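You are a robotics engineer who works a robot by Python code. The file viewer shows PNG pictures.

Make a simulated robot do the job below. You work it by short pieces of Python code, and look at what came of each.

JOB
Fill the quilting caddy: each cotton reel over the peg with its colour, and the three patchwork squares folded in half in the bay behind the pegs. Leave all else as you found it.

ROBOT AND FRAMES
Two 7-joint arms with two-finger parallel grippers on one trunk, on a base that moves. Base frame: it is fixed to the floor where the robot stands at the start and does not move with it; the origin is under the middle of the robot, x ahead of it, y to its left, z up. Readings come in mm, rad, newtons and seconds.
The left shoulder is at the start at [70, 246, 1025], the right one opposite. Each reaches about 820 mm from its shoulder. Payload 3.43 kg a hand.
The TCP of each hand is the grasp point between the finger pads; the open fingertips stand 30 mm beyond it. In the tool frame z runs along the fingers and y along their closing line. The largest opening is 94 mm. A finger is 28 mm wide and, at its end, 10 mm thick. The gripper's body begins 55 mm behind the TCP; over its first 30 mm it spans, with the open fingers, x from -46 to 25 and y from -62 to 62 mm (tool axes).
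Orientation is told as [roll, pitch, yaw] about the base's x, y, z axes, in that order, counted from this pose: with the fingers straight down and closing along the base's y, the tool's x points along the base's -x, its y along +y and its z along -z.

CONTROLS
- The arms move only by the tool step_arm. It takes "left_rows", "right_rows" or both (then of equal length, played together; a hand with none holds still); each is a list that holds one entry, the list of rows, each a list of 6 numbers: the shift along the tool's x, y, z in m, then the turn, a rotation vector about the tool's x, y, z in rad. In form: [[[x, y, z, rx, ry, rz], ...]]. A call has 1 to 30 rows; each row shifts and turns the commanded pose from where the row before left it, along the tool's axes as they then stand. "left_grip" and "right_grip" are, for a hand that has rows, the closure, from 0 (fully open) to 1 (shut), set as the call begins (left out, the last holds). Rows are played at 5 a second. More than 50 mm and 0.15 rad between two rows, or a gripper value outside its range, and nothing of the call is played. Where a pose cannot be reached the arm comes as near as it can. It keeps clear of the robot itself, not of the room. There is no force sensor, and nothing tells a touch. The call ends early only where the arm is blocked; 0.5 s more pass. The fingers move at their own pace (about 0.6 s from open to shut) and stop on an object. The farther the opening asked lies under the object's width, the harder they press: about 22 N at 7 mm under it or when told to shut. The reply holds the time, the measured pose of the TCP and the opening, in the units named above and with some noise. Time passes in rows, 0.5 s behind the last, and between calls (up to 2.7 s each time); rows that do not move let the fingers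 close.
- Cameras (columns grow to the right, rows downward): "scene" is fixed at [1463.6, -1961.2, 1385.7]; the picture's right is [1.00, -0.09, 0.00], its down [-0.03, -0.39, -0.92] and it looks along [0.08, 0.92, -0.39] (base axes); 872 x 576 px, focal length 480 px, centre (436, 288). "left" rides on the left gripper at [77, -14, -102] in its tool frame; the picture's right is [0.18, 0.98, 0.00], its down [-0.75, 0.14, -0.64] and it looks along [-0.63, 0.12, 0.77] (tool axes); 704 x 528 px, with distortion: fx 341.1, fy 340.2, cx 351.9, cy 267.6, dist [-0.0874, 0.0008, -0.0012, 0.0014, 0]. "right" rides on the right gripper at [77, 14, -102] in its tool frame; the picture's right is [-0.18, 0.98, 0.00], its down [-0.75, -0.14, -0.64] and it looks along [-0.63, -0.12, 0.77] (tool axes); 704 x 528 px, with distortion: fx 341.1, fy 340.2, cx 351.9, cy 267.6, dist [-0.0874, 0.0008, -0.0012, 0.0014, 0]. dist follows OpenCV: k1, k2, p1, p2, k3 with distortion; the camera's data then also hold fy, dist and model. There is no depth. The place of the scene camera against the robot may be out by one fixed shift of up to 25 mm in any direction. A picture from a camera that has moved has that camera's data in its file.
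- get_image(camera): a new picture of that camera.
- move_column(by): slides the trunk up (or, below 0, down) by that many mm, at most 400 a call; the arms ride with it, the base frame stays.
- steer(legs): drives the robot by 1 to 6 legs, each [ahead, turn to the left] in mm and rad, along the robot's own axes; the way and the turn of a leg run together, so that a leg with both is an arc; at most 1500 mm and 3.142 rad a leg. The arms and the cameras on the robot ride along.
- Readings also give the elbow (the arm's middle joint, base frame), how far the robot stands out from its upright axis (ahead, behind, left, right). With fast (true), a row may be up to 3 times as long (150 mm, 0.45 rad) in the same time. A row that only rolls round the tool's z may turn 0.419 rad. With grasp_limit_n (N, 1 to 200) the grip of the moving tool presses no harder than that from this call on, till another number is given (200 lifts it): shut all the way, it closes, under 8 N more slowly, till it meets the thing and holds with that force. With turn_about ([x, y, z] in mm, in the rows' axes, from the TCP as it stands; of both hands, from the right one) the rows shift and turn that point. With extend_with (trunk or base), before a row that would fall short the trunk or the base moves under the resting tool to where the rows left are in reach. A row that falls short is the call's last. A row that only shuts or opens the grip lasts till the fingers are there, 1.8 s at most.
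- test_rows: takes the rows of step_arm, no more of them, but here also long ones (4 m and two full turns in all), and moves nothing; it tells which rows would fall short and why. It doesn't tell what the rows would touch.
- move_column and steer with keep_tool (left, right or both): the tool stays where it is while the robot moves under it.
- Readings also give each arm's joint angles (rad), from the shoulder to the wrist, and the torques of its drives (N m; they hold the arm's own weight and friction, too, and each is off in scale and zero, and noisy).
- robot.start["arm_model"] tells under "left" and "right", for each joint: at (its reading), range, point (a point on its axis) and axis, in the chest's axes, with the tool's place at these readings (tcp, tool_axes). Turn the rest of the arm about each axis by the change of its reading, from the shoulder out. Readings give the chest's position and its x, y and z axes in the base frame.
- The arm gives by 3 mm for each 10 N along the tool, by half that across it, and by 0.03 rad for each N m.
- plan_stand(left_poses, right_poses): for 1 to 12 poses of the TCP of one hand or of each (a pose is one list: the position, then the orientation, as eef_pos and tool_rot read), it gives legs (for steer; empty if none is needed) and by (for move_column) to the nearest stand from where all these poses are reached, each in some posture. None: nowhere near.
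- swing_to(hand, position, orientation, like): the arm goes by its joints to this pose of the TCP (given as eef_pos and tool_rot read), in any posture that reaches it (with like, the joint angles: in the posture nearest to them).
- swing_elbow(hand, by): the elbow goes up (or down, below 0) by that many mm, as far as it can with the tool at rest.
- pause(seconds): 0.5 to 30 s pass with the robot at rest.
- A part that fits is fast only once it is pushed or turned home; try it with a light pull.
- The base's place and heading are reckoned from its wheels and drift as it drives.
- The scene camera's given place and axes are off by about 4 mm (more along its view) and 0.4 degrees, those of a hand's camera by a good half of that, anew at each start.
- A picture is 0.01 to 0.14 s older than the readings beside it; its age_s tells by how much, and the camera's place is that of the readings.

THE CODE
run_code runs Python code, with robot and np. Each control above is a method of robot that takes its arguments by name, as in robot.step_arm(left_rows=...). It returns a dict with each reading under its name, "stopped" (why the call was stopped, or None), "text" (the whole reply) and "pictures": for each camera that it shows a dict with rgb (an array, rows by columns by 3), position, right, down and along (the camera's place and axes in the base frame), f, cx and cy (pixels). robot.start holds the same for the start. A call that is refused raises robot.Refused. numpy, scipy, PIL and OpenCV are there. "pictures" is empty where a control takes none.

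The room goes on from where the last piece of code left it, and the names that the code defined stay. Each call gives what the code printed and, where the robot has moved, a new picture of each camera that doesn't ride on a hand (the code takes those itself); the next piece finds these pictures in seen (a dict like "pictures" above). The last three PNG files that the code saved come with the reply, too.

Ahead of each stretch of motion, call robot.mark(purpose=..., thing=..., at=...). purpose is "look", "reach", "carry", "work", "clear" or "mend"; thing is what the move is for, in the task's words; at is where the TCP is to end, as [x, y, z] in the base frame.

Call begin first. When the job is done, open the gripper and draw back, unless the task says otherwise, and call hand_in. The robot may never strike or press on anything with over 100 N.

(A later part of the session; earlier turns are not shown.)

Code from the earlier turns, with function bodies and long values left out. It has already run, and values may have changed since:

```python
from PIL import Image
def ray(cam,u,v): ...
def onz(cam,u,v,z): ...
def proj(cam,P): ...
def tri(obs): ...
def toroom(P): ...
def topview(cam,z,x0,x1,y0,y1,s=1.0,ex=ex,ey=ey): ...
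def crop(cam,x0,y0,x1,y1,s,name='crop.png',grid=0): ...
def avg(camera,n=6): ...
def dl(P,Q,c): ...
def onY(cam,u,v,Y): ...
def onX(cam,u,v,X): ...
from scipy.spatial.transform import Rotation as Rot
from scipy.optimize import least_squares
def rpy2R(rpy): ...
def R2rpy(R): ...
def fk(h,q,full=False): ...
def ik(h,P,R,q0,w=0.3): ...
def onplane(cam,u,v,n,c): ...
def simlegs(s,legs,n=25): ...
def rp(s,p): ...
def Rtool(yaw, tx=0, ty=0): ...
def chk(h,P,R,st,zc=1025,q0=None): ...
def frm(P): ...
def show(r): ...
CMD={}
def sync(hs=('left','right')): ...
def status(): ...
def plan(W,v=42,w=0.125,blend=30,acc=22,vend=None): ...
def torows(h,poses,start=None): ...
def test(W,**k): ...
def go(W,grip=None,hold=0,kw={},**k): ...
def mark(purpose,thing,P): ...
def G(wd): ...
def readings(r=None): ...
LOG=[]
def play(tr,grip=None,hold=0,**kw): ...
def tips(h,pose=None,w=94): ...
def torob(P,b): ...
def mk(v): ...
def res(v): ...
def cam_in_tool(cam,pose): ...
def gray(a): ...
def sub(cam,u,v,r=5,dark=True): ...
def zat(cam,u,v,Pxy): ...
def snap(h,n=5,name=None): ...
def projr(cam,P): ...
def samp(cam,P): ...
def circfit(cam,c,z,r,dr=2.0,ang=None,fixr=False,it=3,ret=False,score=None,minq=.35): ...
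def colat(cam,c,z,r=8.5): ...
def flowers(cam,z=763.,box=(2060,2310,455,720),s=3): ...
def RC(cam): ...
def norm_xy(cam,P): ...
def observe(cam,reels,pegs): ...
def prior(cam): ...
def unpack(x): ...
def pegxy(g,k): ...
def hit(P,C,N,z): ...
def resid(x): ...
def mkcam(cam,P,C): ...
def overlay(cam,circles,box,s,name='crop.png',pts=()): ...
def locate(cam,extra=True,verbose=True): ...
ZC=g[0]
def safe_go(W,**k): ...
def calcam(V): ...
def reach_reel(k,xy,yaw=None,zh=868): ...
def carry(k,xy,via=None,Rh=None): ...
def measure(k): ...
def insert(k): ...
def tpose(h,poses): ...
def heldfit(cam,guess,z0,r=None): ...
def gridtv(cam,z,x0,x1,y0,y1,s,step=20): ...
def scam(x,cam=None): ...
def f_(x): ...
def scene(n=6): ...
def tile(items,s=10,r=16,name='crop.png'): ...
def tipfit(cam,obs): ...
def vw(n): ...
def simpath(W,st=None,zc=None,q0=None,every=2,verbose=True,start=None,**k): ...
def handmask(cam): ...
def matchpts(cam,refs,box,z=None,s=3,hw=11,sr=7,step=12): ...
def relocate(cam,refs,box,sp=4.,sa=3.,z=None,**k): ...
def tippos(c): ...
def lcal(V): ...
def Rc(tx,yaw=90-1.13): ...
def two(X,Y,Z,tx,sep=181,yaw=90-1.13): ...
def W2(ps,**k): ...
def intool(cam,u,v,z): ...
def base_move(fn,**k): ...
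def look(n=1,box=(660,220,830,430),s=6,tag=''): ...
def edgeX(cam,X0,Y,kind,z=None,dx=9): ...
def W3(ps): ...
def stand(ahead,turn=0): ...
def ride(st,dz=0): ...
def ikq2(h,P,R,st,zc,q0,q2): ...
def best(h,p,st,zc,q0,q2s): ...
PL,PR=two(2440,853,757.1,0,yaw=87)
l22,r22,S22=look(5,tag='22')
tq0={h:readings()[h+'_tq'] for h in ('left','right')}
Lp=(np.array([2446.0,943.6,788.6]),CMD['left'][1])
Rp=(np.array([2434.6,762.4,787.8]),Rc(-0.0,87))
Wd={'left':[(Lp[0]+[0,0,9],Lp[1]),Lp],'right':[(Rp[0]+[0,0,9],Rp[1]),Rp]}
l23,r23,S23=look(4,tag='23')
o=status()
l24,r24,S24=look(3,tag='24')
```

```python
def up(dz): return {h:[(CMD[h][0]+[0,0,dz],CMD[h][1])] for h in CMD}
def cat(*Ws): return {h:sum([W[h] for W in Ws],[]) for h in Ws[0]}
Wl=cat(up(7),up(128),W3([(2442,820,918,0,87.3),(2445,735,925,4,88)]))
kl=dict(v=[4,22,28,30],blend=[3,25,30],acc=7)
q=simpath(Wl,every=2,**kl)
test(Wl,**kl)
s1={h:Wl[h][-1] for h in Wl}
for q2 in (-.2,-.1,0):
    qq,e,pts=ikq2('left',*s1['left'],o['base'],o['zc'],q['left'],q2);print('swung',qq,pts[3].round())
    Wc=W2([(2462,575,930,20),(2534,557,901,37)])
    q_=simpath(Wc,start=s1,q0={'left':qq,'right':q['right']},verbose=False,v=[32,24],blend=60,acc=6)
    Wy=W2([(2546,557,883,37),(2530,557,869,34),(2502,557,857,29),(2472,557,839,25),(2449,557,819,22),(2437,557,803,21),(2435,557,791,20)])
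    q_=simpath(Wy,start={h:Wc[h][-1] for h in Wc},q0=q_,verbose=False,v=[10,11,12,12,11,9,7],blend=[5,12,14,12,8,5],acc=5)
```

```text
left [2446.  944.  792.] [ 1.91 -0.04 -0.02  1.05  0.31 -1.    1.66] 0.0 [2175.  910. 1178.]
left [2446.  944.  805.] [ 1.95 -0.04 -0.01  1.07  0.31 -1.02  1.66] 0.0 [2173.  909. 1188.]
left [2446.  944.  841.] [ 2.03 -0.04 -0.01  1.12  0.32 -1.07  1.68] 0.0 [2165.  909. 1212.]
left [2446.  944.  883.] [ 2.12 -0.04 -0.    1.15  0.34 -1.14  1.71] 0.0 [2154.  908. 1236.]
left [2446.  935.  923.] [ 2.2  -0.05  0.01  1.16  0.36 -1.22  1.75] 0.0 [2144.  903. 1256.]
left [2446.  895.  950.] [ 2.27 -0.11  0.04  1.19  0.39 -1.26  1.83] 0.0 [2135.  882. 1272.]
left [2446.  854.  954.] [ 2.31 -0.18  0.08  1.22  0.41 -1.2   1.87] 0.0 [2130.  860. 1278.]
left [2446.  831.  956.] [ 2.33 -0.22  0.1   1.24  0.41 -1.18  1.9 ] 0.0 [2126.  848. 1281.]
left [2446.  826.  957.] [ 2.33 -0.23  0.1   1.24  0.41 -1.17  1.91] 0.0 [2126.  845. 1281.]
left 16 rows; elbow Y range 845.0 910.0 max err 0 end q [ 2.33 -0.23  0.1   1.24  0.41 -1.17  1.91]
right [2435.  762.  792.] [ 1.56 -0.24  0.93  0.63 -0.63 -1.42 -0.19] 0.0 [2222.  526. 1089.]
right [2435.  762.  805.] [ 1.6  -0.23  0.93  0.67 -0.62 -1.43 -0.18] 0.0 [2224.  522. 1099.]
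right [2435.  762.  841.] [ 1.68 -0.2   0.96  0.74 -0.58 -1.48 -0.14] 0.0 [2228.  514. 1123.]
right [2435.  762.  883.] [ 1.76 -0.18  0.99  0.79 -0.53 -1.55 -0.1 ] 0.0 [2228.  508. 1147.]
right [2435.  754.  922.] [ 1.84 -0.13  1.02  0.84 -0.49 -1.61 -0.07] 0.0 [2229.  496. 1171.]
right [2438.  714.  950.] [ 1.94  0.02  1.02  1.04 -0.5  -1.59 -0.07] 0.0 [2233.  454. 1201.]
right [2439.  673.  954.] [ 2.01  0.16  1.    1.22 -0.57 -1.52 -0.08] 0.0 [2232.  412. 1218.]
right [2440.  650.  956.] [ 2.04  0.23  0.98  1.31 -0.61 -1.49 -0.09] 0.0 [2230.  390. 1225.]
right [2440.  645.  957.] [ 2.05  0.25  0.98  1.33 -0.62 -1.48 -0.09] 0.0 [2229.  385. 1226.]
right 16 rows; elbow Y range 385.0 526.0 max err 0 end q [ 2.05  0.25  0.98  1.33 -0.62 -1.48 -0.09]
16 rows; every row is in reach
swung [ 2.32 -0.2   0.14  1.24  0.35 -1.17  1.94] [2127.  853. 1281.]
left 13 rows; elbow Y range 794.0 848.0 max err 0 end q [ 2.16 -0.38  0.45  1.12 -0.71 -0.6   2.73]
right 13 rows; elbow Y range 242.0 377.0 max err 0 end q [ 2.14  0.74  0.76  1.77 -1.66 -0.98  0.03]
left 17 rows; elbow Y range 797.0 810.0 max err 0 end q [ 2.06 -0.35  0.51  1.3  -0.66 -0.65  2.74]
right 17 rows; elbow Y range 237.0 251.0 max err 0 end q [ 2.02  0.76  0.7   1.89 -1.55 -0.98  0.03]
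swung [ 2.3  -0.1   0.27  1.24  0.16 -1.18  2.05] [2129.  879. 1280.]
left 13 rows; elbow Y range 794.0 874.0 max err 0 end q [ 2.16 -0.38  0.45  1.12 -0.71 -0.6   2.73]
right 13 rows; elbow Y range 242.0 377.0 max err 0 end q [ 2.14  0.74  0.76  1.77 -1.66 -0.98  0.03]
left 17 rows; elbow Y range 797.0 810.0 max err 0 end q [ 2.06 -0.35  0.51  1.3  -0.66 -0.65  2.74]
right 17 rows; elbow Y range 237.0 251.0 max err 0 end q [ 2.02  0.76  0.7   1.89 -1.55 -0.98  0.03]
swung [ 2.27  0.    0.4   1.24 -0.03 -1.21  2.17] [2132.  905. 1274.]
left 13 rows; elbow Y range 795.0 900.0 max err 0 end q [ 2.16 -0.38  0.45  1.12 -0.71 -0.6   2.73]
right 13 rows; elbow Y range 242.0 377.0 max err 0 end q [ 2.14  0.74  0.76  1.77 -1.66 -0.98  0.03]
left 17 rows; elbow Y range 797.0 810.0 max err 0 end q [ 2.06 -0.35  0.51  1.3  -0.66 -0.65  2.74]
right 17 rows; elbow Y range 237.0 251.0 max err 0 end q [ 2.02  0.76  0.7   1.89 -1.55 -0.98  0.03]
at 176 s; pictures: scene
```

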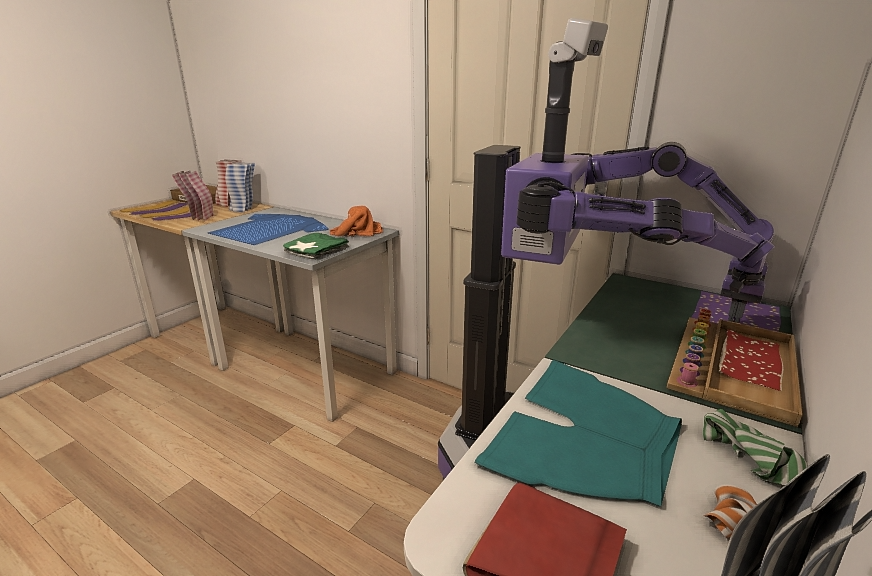

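```python
def ikfree(h,P,R,st,zc,q0,w=.3):
    Rz=Rot.from_euler('z',st[2]).as_matrix();o_=np.array([st[0],st[1],zc]);Pc=Rz.T@(np.array(P)-o_);Rc_=Rz.T@R
    def f(q):
        p,r=fk(h,q);return np.r_[p-Pc,200*Rot.from_matrix(r@Rc_.T).as_rotvec(),w*(q-q0)]
    s=least_squares(f,q0,max_nfev=60);return s.x,fk(h,s.x,True)[2][3]@Rz.T+o_
def freesim(W,start,q0,st,zc,h='left',every=0,**k):
    old=dict(CMD);CMD.update(start);tr=plan(W,**k);CMD.update(old);q=q0;qs=[]
    for i,(P,R) in enumerate(tr[h]):
        q,el=ikfree(h,P,R,st,zc,q);qs.append(q)
        if every and i%every==0: print('    ',P.round(),q,el.round())
    qs=np.array(qs);return q,qs[:,1].min().round(2),qs[:,6].max().round(2)
for i in range(len(LOG)-1):
    ca,ra=LOG[i];cb_,rb=LOG[i+1]
    if 115<ra['time']<160:
        oa=readings(ra);ob=readings(rb)
        if np.linalg.norm(oa['left'][0]-ob['left'][0])>20:
            print(ra['time'],rb['time'],'free',*freesim({'left':[ob['left']]},{'left':oa['left']},oa['left_q'],oa['base'],oa['zc']),'real',ob['left_q'])
print('whole carry, free')
Wall=cat(up(7),up(128),W3([(2442,820,918,0,87.3),(2445,735,925,4,88),(2462,575,930,20,88.87),(2534,557,901,37,88.87)]))
print(freesim(Wall,dict(CMD),o['left_q'],o['base'],o['zc'],every=2,v=30))
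```

```text
115.8 118.9 free [ 2.58 -0.2   0.38  1.77  0.09 -0.8   2.2 ] -0.2 2.2 real [ 2.59 -0.21  0.38  1.77  0.11 -0.8   2.19]
118.9 122.5 free [ 1.84 -0.5  -0.04  0.74 -0.08 -0.55  2.32] -0.5 2.32 real [ 1.83 -0.4   0.2   0.74 -0.48 -0.59  2.51]
122.5 126.3 free [ 1.93 -0.48  0.12  1.06 -0.52 -0.37  2.62] -0.48 2.62 real [ 1.84 -0.25  0.49  1.05 -1.17 -0.59  2.99]
126.3 128.5 free [ 1.8  -0.25  0.48  1.1  -1.17 -0.57  3.01] -0.25 3.01 real [ 1.8  -0.26  0.46  1.09 -1.14 -0.57  3.  ]
129.2 131.1 free [ 1.99 -0.12  0.64  1.29 -0.93 -0.79  2.88] -0.23 2.98 real [ 2.   -0.14  0.63  1.28 -0.91 -0.78  2.87]
131.1 134.3 free [ 2.06 -0.05  0.57  1.86 -0.95 -0.62  2.97] -0.12 2.97 real [ 2.14 -0.21  0.47  1.85 -0.67 -0.48  2.74]
147.4 150.7 free [ 2.45  0.02  0.67  1.75 -0.39 -0.98  2.69] -0.18 2.73 real [ 2.48 -0.03  0.64  1.74 -0.32 -0.94  2.63]
150.7 154.5 free [ 1.83 -0.33  0.36  0.72 -0.63 -0.66  2.54] -0.33 2.63 real [ 1.81 -0.33  0.37  0.69 -0.65 -0.67  2.55]
154.5 159.0 free [ 1.87 -0.39  0.27  1.09 -0.7  -0.47  2.71] -0.39 2.71 real [ 1.87 -0.39  0.28  1.08 -0.7  -0.48  2.72]
159.6 161.6 free [ 2.07 -0.26  0.47  1.24 -0.56 -0.71  2.64] -0.36 2.7 real [ 2.07 -0.27  0.46  1.24 -0.54 -0.7   2.62]
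whole carry, free
     [2446.  944.  805.] [ 1.95 -0.04 -0.01  1.07  0.31 -1.02  1.66] [2173.  909. 1187.]
     [2446.  944.  864.] [ 2.08 -0.04 -0.01  1.14  0.33 -1.11  1.69] [2159.  908. 1225.]
     [2446.  937.  920.] [ 2.2  -0.05  0.01  1.16  0.36 -1.22  1.74] [2145.  904. 1255.]
     [2446.  892.  951.] [ 2.27 -0.12  0.05  1.19  0.39 -1.25  1.83] [2135.  881. 1273.]
     [2446.  833.  956.] [ 2.32 -0.22  0.1   1.24  0.41 -1.18  1.9 ] [2127.  849. 1280.]
     [2448.  774.  958.] [ 2.38 -0.33  0.14  1.28  0.41 -1.05  1.95] [2116.  815. 1285.]
     [2451.  715.  959.] [ 2.42 -0.45  0.18  1.29  0.42 -0.93  2.01] [2103.  780. 1283.]
     [2464.  666.  954.] [ 2.41 -0.58  0.18  1.24  0.41 -0.8   2.07] [2097.  747. 1268.]
     [2508.  650.  931.] [ 2.28 -0.68  0.05  1.15  0.34 -0.53  2.08] [2106.  727. 1233.]
(array([ 2.25, -0.7 ,  0.01,  1.12,  0.33, -0.48,  2.08]), np.float64(-0.7), np.float64(2.08))
at 176 s; pictures: none, as the robot has not moved
```

```python
Wl=cat(up(7),up(130),W3([(2442,822,920,0,87.3),(2449,665,928,9,88.4)]))
kl=dict(v=[4,22,26,30],blend=[3,22,30],acc=6)
print(freesim(Wl,dict(CMD),o['left_q'],o['base'],o['zc'],**kl))
mark('carry','purple patchwork square',two(2435,557,791,20)[0][0])
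safe_go(Wl,**kl)
o=status()
l25,r25,S25=look(3,tag='25')
```

```text
(array([ 2.38, -0.36,  0.16,  1.26,  0.43, -1.06,  1.99]), np.float64(-0.36), np.float64(1.99))
left: P [2445.32  757.71  959.5 ] rpy [-9.    0.   88.44] w 1.8 elbow [2120.  835. 1287.] q [ 2.36 -0.24  0.3   1.28  0.18 -1.05  2.12] | err [-1.25  2.1   0.19] rot [0.   0.   0.04]
right: P [2443.46  576.64  960.9 ] rpy [-8.71  0.06 88.32] w 1.8 elbow [2213.  324. 1238.] q [ 2.13  0.46  0.93  1.55 -0.78 -1.4  -0.11] | err [1.95 1.96 1.59] rot [-0.05  0.29 -0.08]
base [1859.11  628.81] 8.05 zc 1109.1
at 180 s; pictures: scene, lr.png, crop.png
```

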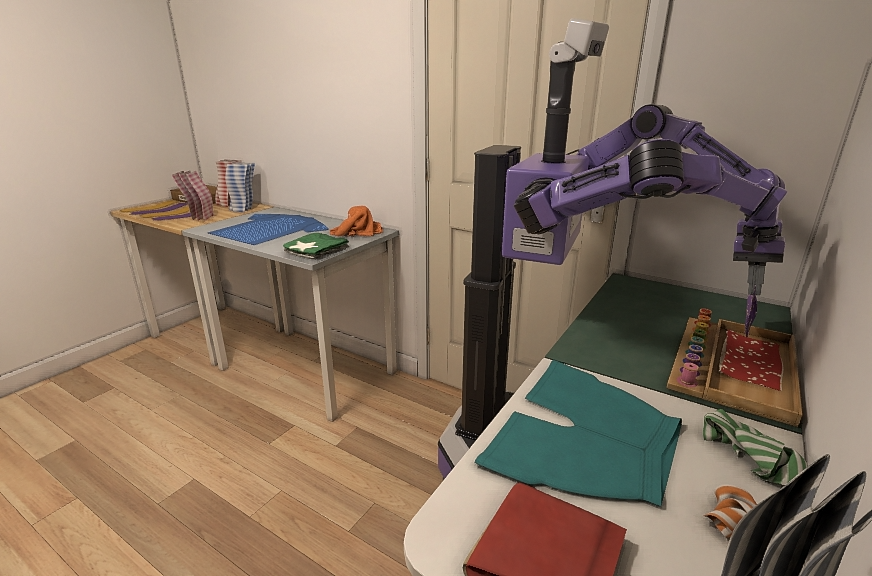

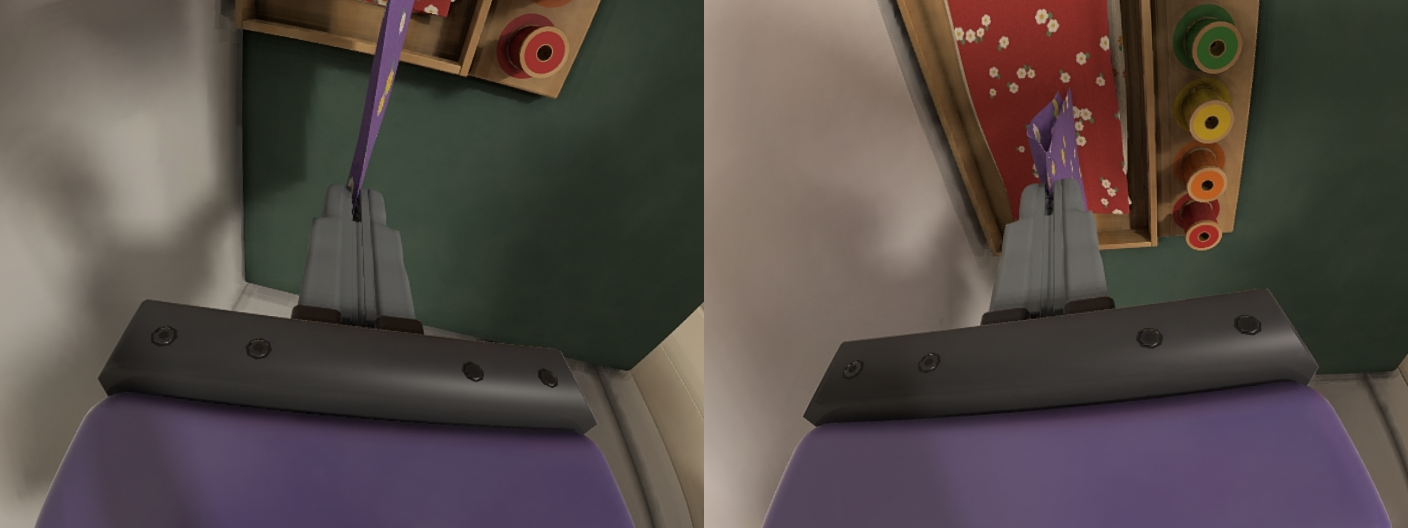

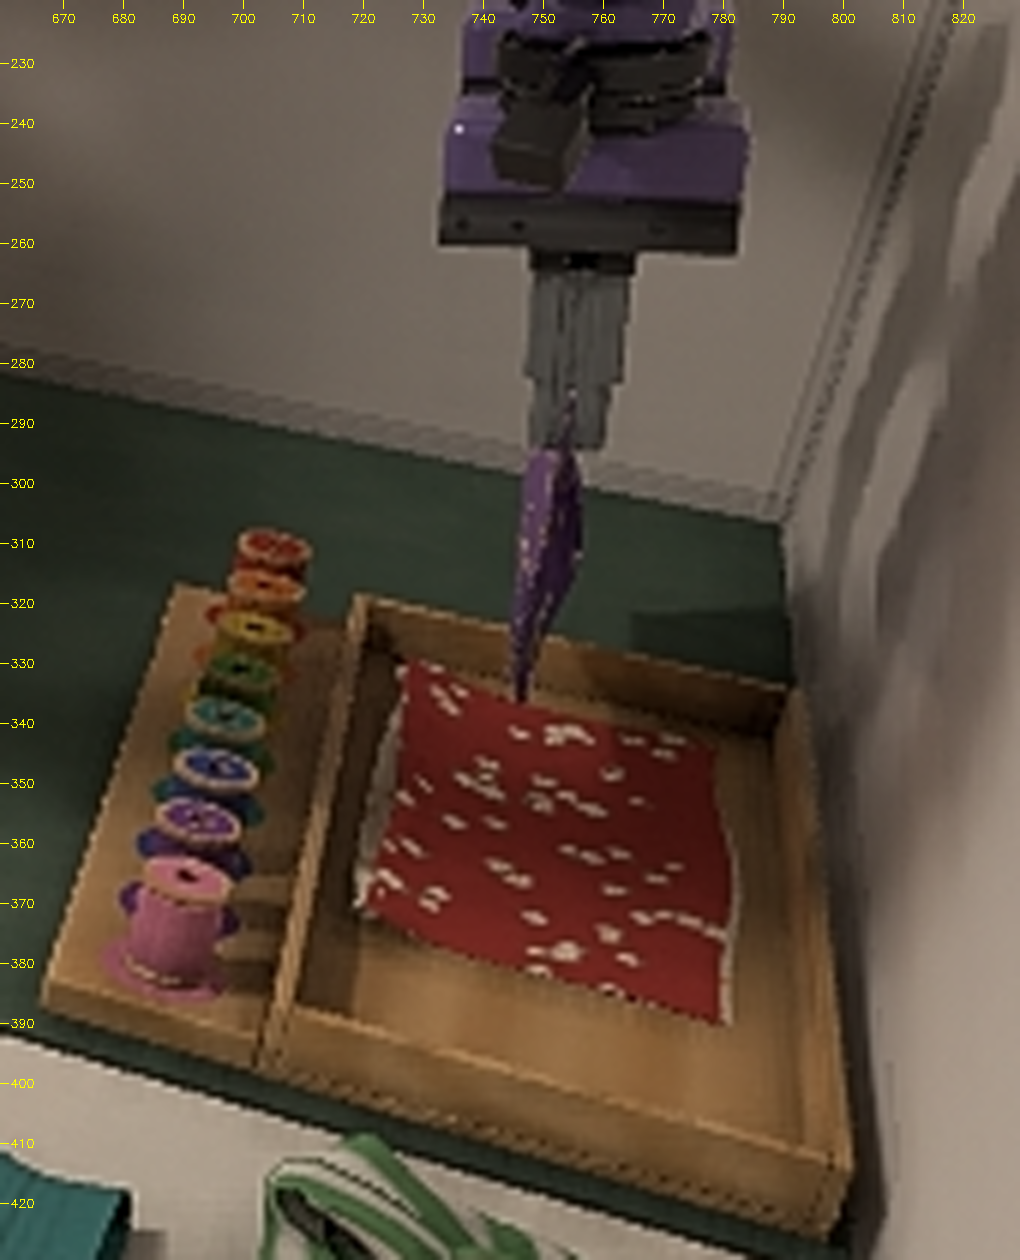

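```python
# take the steady offsets out of the commanded poses
for h,d in (('left',[-1.0,1.5,0.0]),('right',[1.3,1.8,1.0])): CMD[h]=(CMD[h][0]+d,CMD[h][1])
Wc=W2([(2466,590,928,16),(2492,557,920,24)])
kc=dict(v=26,blend=30,acc=6)
print(freesim(Wc,dict(CMD),o['left_q'],o['base'],o['zc'],**kc))
mark('carry','purple patchwork square',two(2435,557,791,23)[0][0])
safe_go(Wc,**kc)
o=status()
l26,r26,S26=look(3,tag='26')
Wy=W2([(2532,556,903,36),(2546,556,882,37),(2530,556,868,35),(2502,556,856,31),(2472,556,838,27),(2449,556,818,24),(2437,556,802,23),(2435,556,790,23)])
ky=dict(v=[13,9,11,12,12,11,9,7],blend=[10,5,12,14,12,8,5],acc=5)
simpath(Wy,every=2,**ky);test(Wy,**ky)
```

```text
(array([ 2.3 , -0.52,  0.27,  1.12,  0.13, -0.81,  2.27]), np.float64(-0.52), np.float64(2.27))
left: P [2483.27  645.36  948.3 ] rpy [-23.89  -0.06  88.95] w 1.8 elbow [2147.  818. 1246.] q [ 2.18 -0.28  0.62  1.12 -0.49 -0.92  2.62] | err [ 2.37 -2.38 -0.66] rot [0.06 0.11 0.08]
right: P [2477.87  465.99  948.1 ] rpy [-24.01   0.17  88.72] w 1.8 elbow [2179.  235. 1222.] q [ 2.19  0.78  0.83  1.77 -1.25 -1.19 -0.15] | err [ 0.54 -0.78 -0.86] rot [-0.17 -0.   -0.15]
base [1859.17  628.73] 8.05 zc 1109.5
left [2488.  648.  945.] [ 2.18 -0.29  0.59  1.12 -0.53 -0.86  2.63] 0.0 [2144.  818. 1244.]
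left [2509.  647.  932.] [ 2.16 -0.35  0.5   1.12 -0.64 -0.68  2.68] 0.0 [2143.  803. 1237.]
left [2521.  647.  919.] [ 2.12 -0.38  0.46  1.08 -0.7  -0.62  2.71] 0.0 [2148.  797. 1223.]
left [2526.  647.  905.] [ 2.06 -0.38  0.45  1.04 -0.75 -0.62  2.74] 0.0 [2153.  798. 1210.]
left [2509.  647.  892.] [ 2.08 -0.38  0.46  1.11 -0.75 -0.61  2.75] 0.0 [2152.  799. 1216.]
left [2487.  647.  883.] [ 2.11 -0.36  0.49  1.18 -0.73 -0.63  2.76] 0.0 [2150.  802. 1223.]
left [2467.  647.  871.] [ 2.13 -0.35  0.5   1.25 -0.72 -0.63  2.77] 0.0 [2148.  804. 1228.]
left [2450.  647.  858.] [ 2.13 -0.35  0.51  1.29 -0.71 -0.63  2.77] 0.0 [2147.  804. 1229.]
left [2436.  647.  844.] [ 2.12 -0.35  0.51  1.33 -0.71 -0.62  2.78] 0.0 [2148.  803. 1228.]
left [2427.  647.  830.] [ 2.11 -0.37  0.49  1.35 -0.72 -0.59  2.8 ] 0.0 [2148.  800. 1224.]
left [2424.  647.  819.] [ 2.09 -0.38  0.48  1.35 -0.74 -0.57  2.82] 0.0 [2150.  797. 1219.]
left 21 rows; elbow Y range 797.0 818.0 max err 0 end q [ 2.09 -0.38  0.48  1.35 -0.74 -0.57  2.82]
right [2484.  467.  945.] [ 2.18  0.78  0.82  1.77 -1.33 -1.15 -0.13] 0.0 [2181.  236. 1219.]
right [2505.  466.  932.] [ 2.13  0.77  0.8   1.77 -1.56 -1.04 -0.04] 0.0 [2186.  238. 1211.]
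right [2518.  466.  919.] [ 2.09  0.75  0.8   1.74 -1.66 -0.99  0.01] 0.0 [2193.  243. 1203.]
right [2522.  466.  905.] [ 2.05  0.74  0.79  1.71 -1.7  -0.96  0.02] 0.0 [2198.  247. 1197.]
right [2505.  466.  892.] [ 2.05  0.75  0.78  1.76 -1.68 -0.98  0.03] 0.0 [2196.  243. 1196.]
right [2484.  466.  883.] [ 2.06  0.77  0.77  1.81 -1.64 -1.    0.03] 0.0 [2193.  238. 1196.]
right [2464.  466.  871.] [ 2.07  0.79  0.76  1.85 -1.61 -1.02  0.04] 0.0 [2190.  234. 1195.]
right [2446.  466.  858.] [ 2.06  0.8   0.74  1.89 -1.6  -1.02  0.05] 0.0 [2189.  232. 1192.]
right [2432.  466.  844.] [ 2.05  0.8   0.73  1.91 -1.6  -1.02  0.07] 0.0 [2190.  230. 1188.]
right [2423.  466.  830.] [ 2.02  0.8   0.72  1.93 -1.63 -1.01  0.1 ] 0.0 [2191.  230. 1184.]
right [2421.  466.  819.] [ 2.    0.8   0.71  1.92 -1.67 -0.99  0.12] 0.0 [2194.  232. 1179.]
right 21 rows; elbow Y range 230.0 247.0 max err 0 end q [ 2.    0.8   0.71  1.92 -1.67 -0.99  0.12]
21 rows; every row is in reach
at 183 s; pictures: scene, lr.png, crop.png
```

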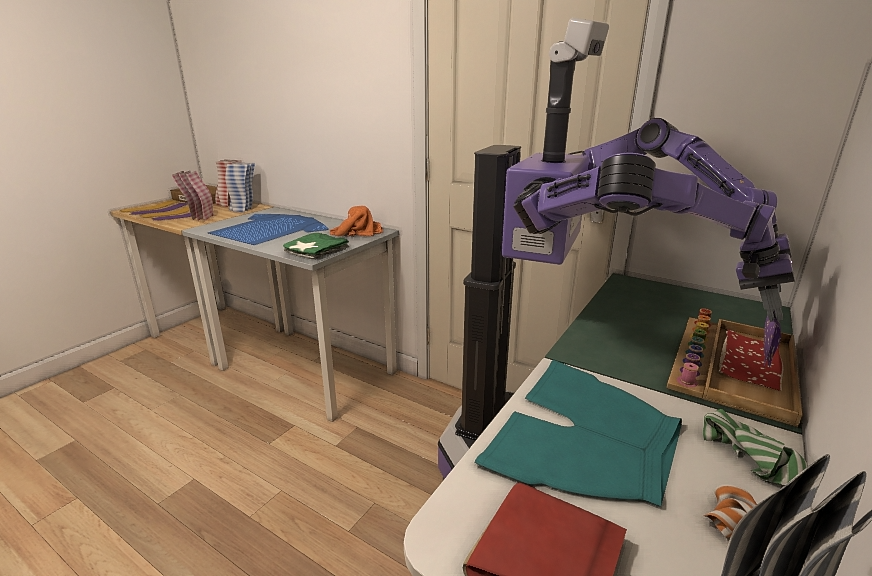

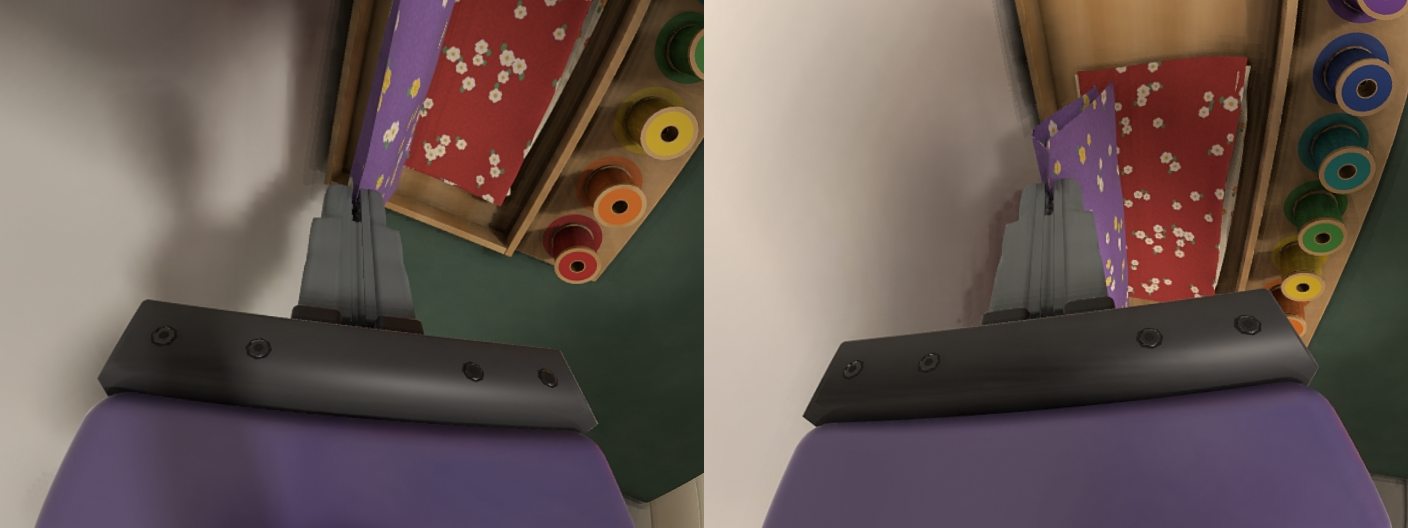

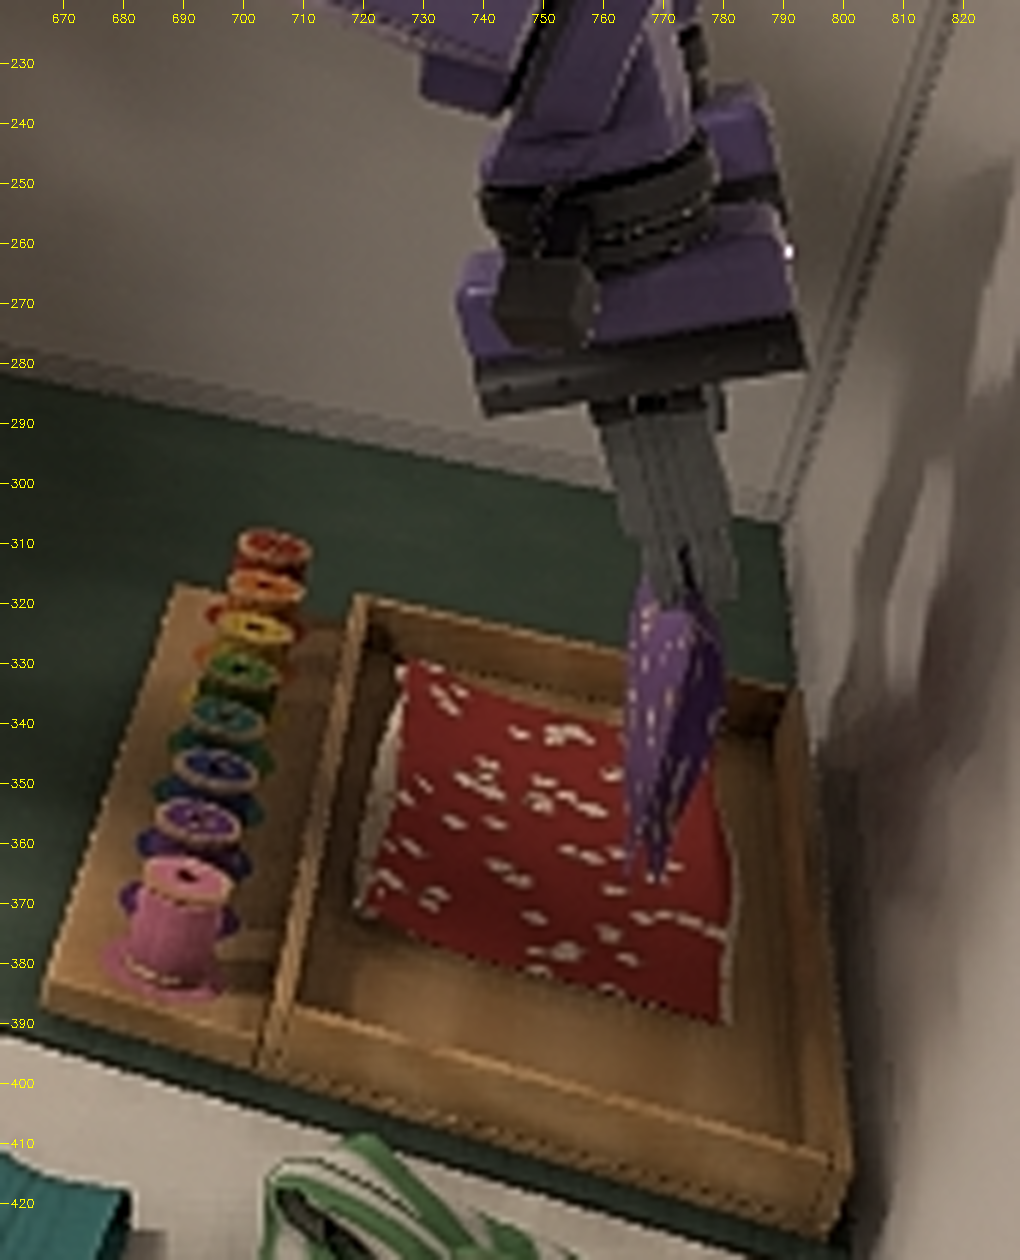

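```python
crop(r26,310,50,450,170,7,'c1.png',10);crop(S26,750,340,790,380,20,'c2.png',5)
def tri2(obs):
    A=np.zeros((3,3));b=np.zeros(3)
    for c,u,v in obs:
        o_,d=ray(c,u,v);d=d/np.linalg.norm(d);M=np.eye(3)-np.outer(d,d);A+=M;b+=M@o_
    return toroom(np.linalg.solve(A,b))
print(tri2([(r26,392,88),(S26,769,366)]),tri2([(r26,409,84),(S26,764,366)]))
print('red FR',tri2([(r26,374,71),(S26,780,390)]),'red NR',tri2([(r26,543,57),(S26,721,372)]))
```

```text
[2500.57  438.81  818.17] [2491.15  438.26  815.29]
red FR [2531.81  436.11  768.55] red NR [2416.04  437.59  774.9 ]
at 183 s; pictures: c1.png, c2.png
```

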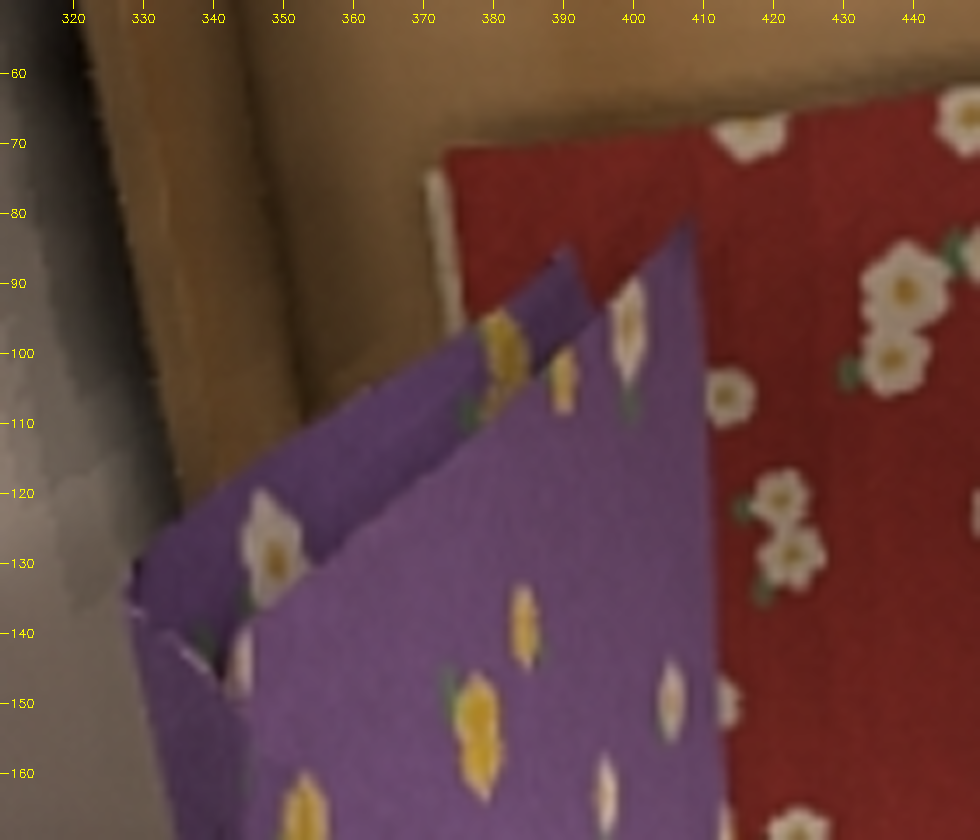

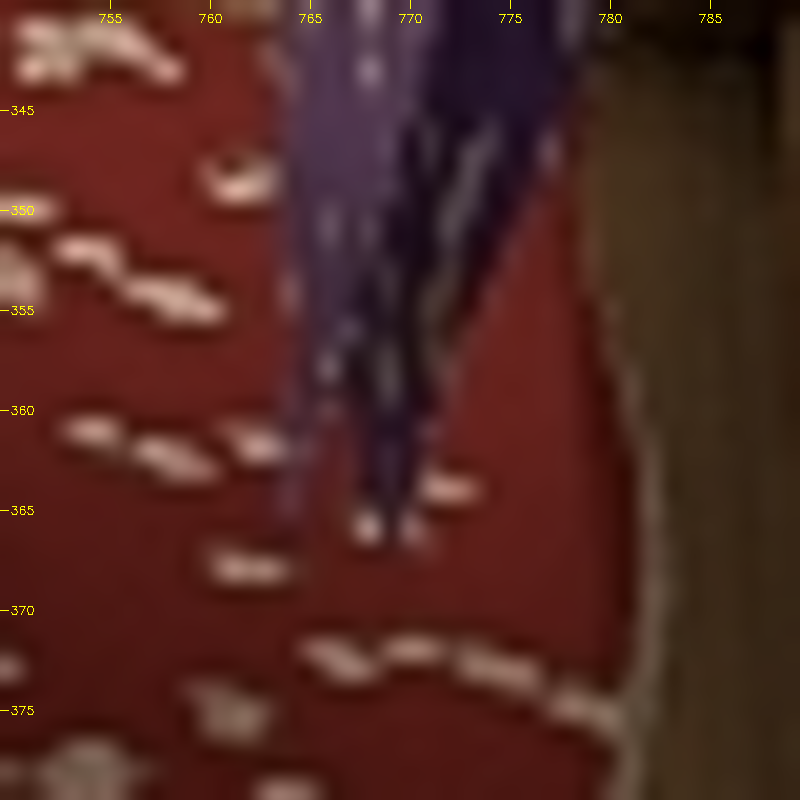

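```python
Wy=W2([(2530,556,903,36),(2544,556,881,37),(2529,556,867,36),(2502,556,855,32),(2472,556,837,28),(2449,556,817,25),(2437,556,801,24),(2435,556,790,24)])
ky=dict(v=[13,9,11,12,12,11,9,7],blend=[10,5,12,14,12,8,5],acc=5)
mark('carry','purple patchwork square',Wy['left'][-1][0])
safe_go(Wy,**ky)
o=status()
l27,r27,S27=look(3,tag='27')
```

```text
left: P [2425.51  644.81  820.5 ] rpy [-23.95   0.11  88.84] w 1.8 elbow [2162.  822. 1213.] q [ 2.04 -0.29  0.58  1.36 -0.98 -0.65  2.98] | err [ 1.62 -1.93  1.54] rot [-0.11  0.05 -0.03]
right: P [2419.86  463.62  820.8 ] rpy [-24.12   0.17  89.01] w 1.8 elbow [2197.  233. 1179.] q [ 2.02  0.79  0.69  1.94 -1.71 -0.98  0.15] | err [-0.47 -2.15  1.84] rot [-0.17 -0.12  0.14]
base [1859.17  628.73] 8.05 zc 1109.6
at 188 s; pictures: scene, lr.png, crop.png
```

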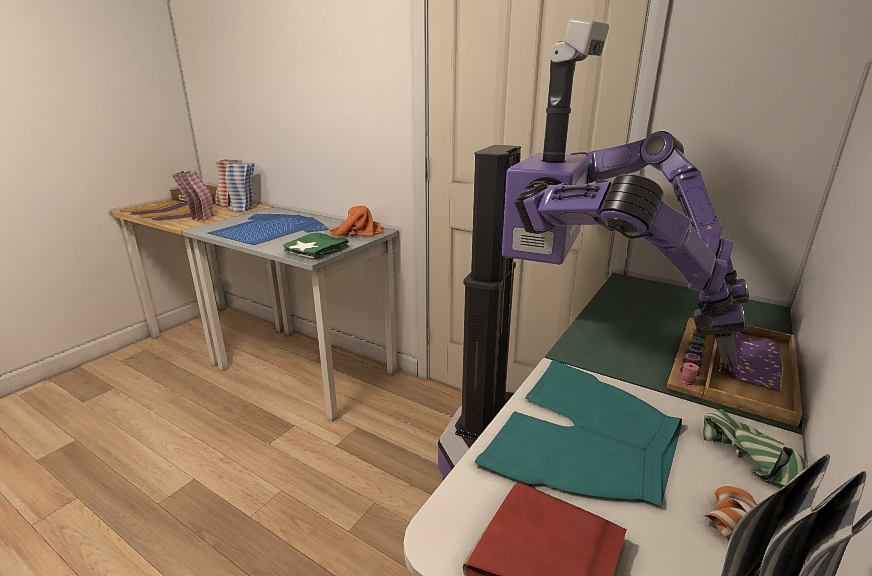

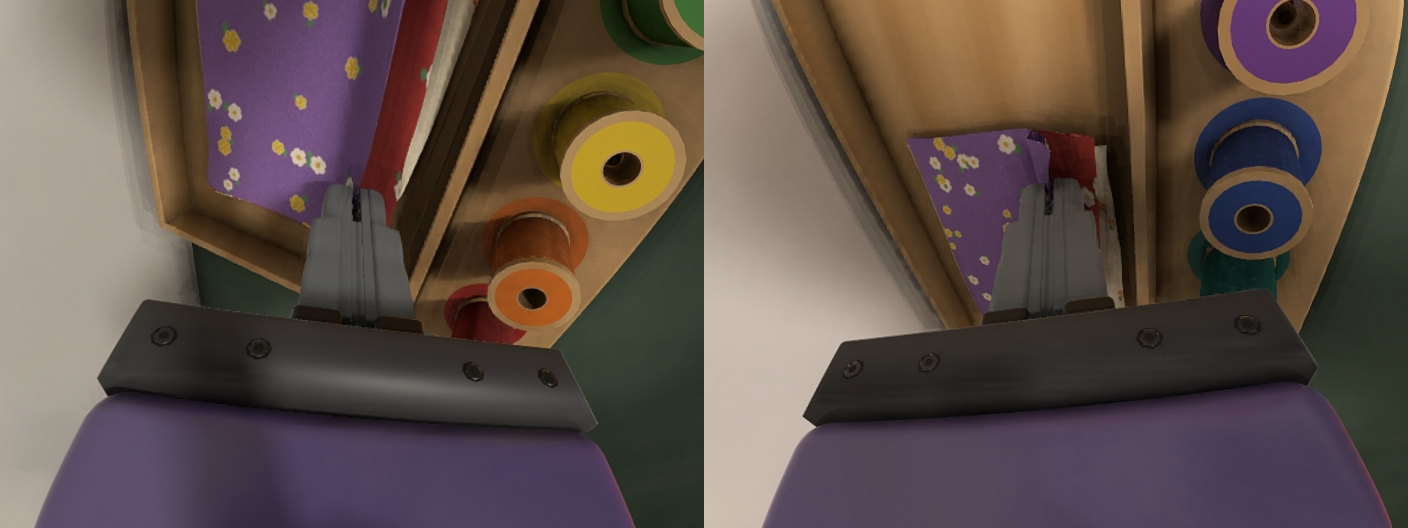

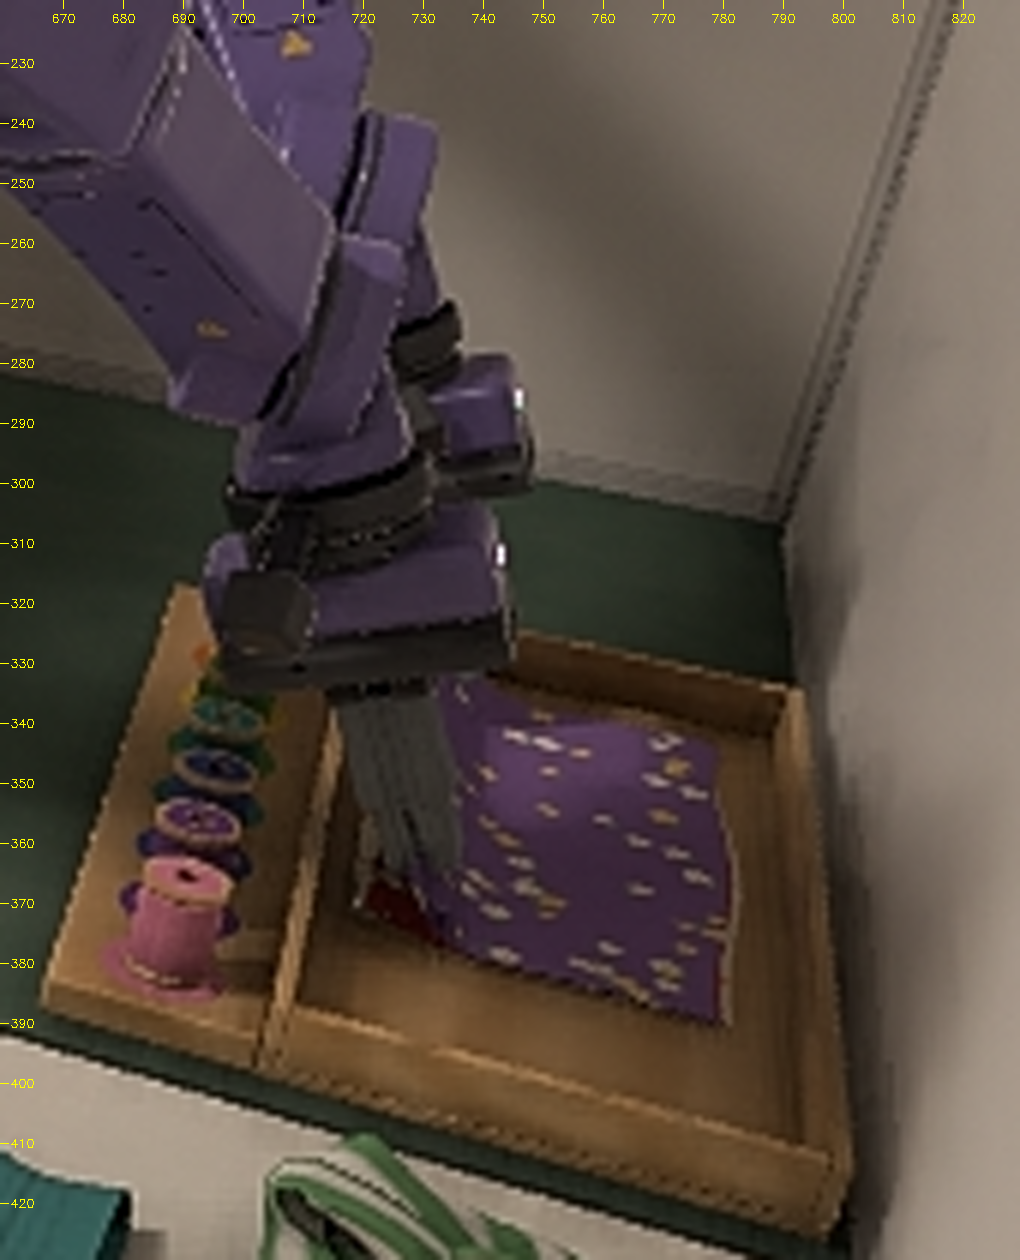

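```python
Wr=W2([(2421,555,815,22),(2402,555,858,15)])
mark('clear','purple patchwork square',Wr['left'][-1][0])
play({'left':[CMD['left']],'right':[CMD['right']]},grip={'left':G(14),'right':G(14)})
safe_go(Wr,v=[10,16],blend=10,acc=5)
o=status()
l28,r28,S28=look(4,tag='28')
```

```text
left: P [2395.33  643.92  888.5 ] rpy [-15.07   0.06  88.84] w 14.3 elbow [2151.  856. 1248.] q [ 2.15 -0.15  0.76  1.43 -0.73 -0.93  2.87] | err [-0.25 -1.72 -0.12] rot [-0.06 -0.07 -0.03]
right: P [2392.06  463.91  889.2 ] rpy [-15.3    0.    89.18] w 13.9 elbow [2168.  214. 1213.] q [ 2.21  0.86  0.71  2.01 -1.28 -1.17 -0.04] | err [ 0.04 -0.77  0.58] rot [-0.01 -0.3   0.31]
base [1859.11  628.81] 8.05 zc 1110.8
at 191 s; pictures: scene, lr.png, crop.png
```

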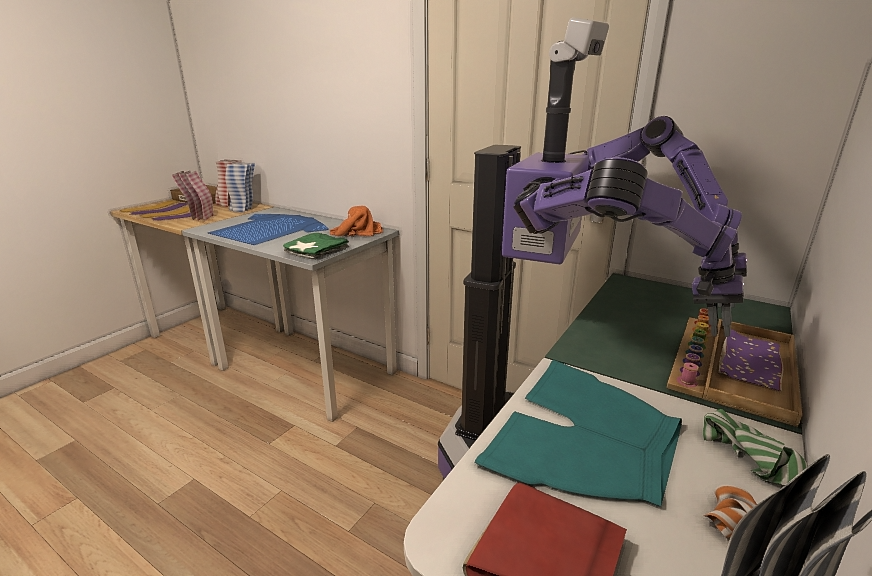

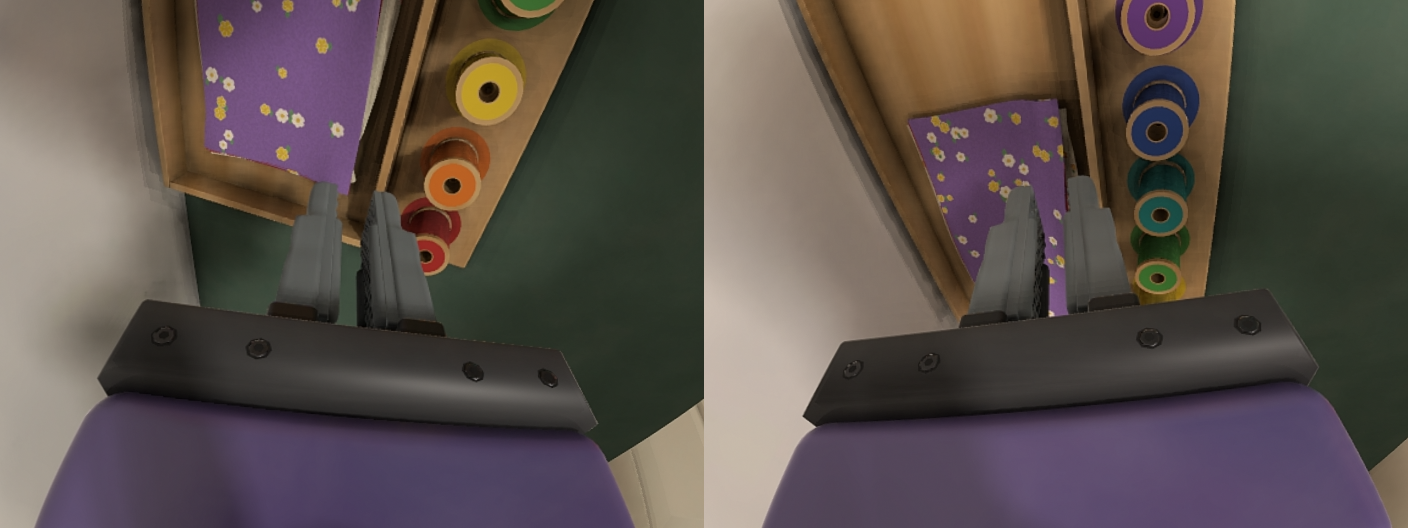

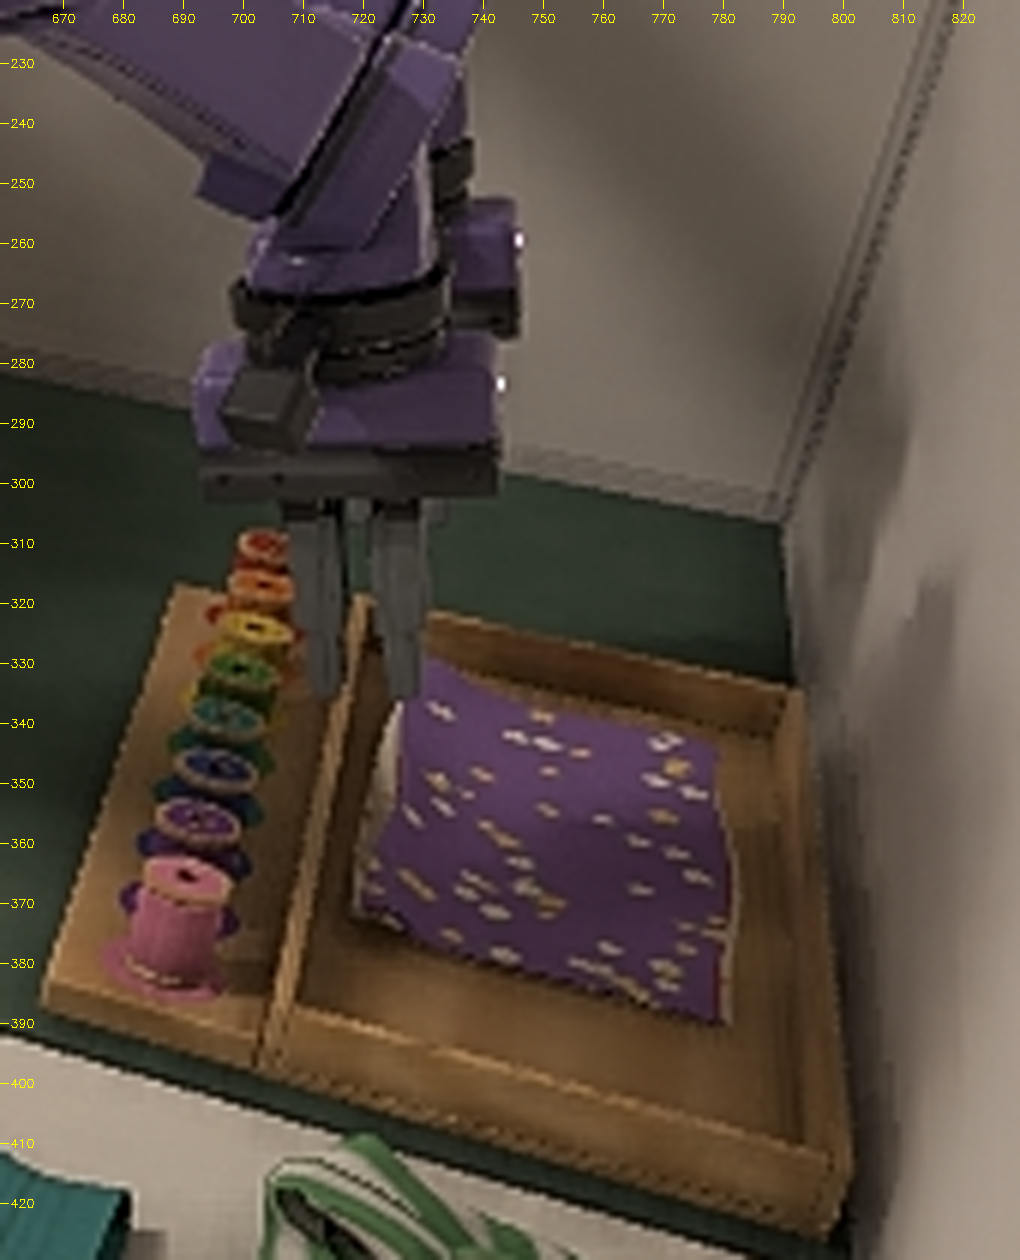

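```python
for tgt in [(2300,545,945,4,85),(2290,540,945,0,80),(2310,530,950,5,88)]:
    Wf=W3([(2375,552,905,10,88.5),tgt])
    print(tgt);simpath(Wf,verbose=False,v=30,blend=40,acc=10)
    print(freesim(Wf,dict(CMD),o['left_q'],o['base'],o['zc'],v=30,blend=40,acc=10))
a=gridtv(l28,778,2380,2580,560,720,4);b=gridtv(r28,778,2380,2580,400,560,4)
Image.fromarray(np.hstack([a,b])).save('tv.png')
```

```text
(2300, 545, 945, 4, 85)
left 8 rows; elbow Y range 859.0 888.0 max err 0 end q [ 2.34 -0.01  0.95  1.63 -0.44 -1.24  2.87]
right 8 rows; elbow Y range 177.0 214.0 max err 0 end q [ 2.57  1.01  0.68  2.25 -0.8  -1.53  0.09]
(array([ 2.34, -0.01,  0.95,  1.63, -0.44, -1.24,  2.87]), np.float64(-0.13), np.float64(2.87))
(2290, 540, 945, 0, 80)
left 8 rows; elbow Y range 859.0 885.0 max err 0 end q [ 2.29 -0.02  0.98  1.56 -0.38 -1.34  2.79]
right 8 rows; elbow Y range 174.0 214.0 max err 0 end q [ 2.61  1.02  0.65  2.26 -0.72 -1.56  0.16]
(array([ 2.29, -0.02,  0.98,  1.56, -0.38, -1.34,  2.79]), np.float64(-0.13), np.float64(2.86))
(2310, 530, 950, 5, 88)
left 8 rows; elbow Y range 859.0 873.0 max err 0 end q [ 2.35 -0.05  0.96  1.58 -0.42 -1.24  2.93]
right 8 rows; elbow Y range 168.0 215.0 max err 0 end q [ 2.58  1.06  0.68  2.22 -0.81 -1.57 -0.  ]
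(array([ 2.35, -0.05,  0.96,  1.58, -0.42, -1.24,  2.93]), np.float64(-0.13), np.float64(2.93))
at 191 s; pictures: tv.png
```

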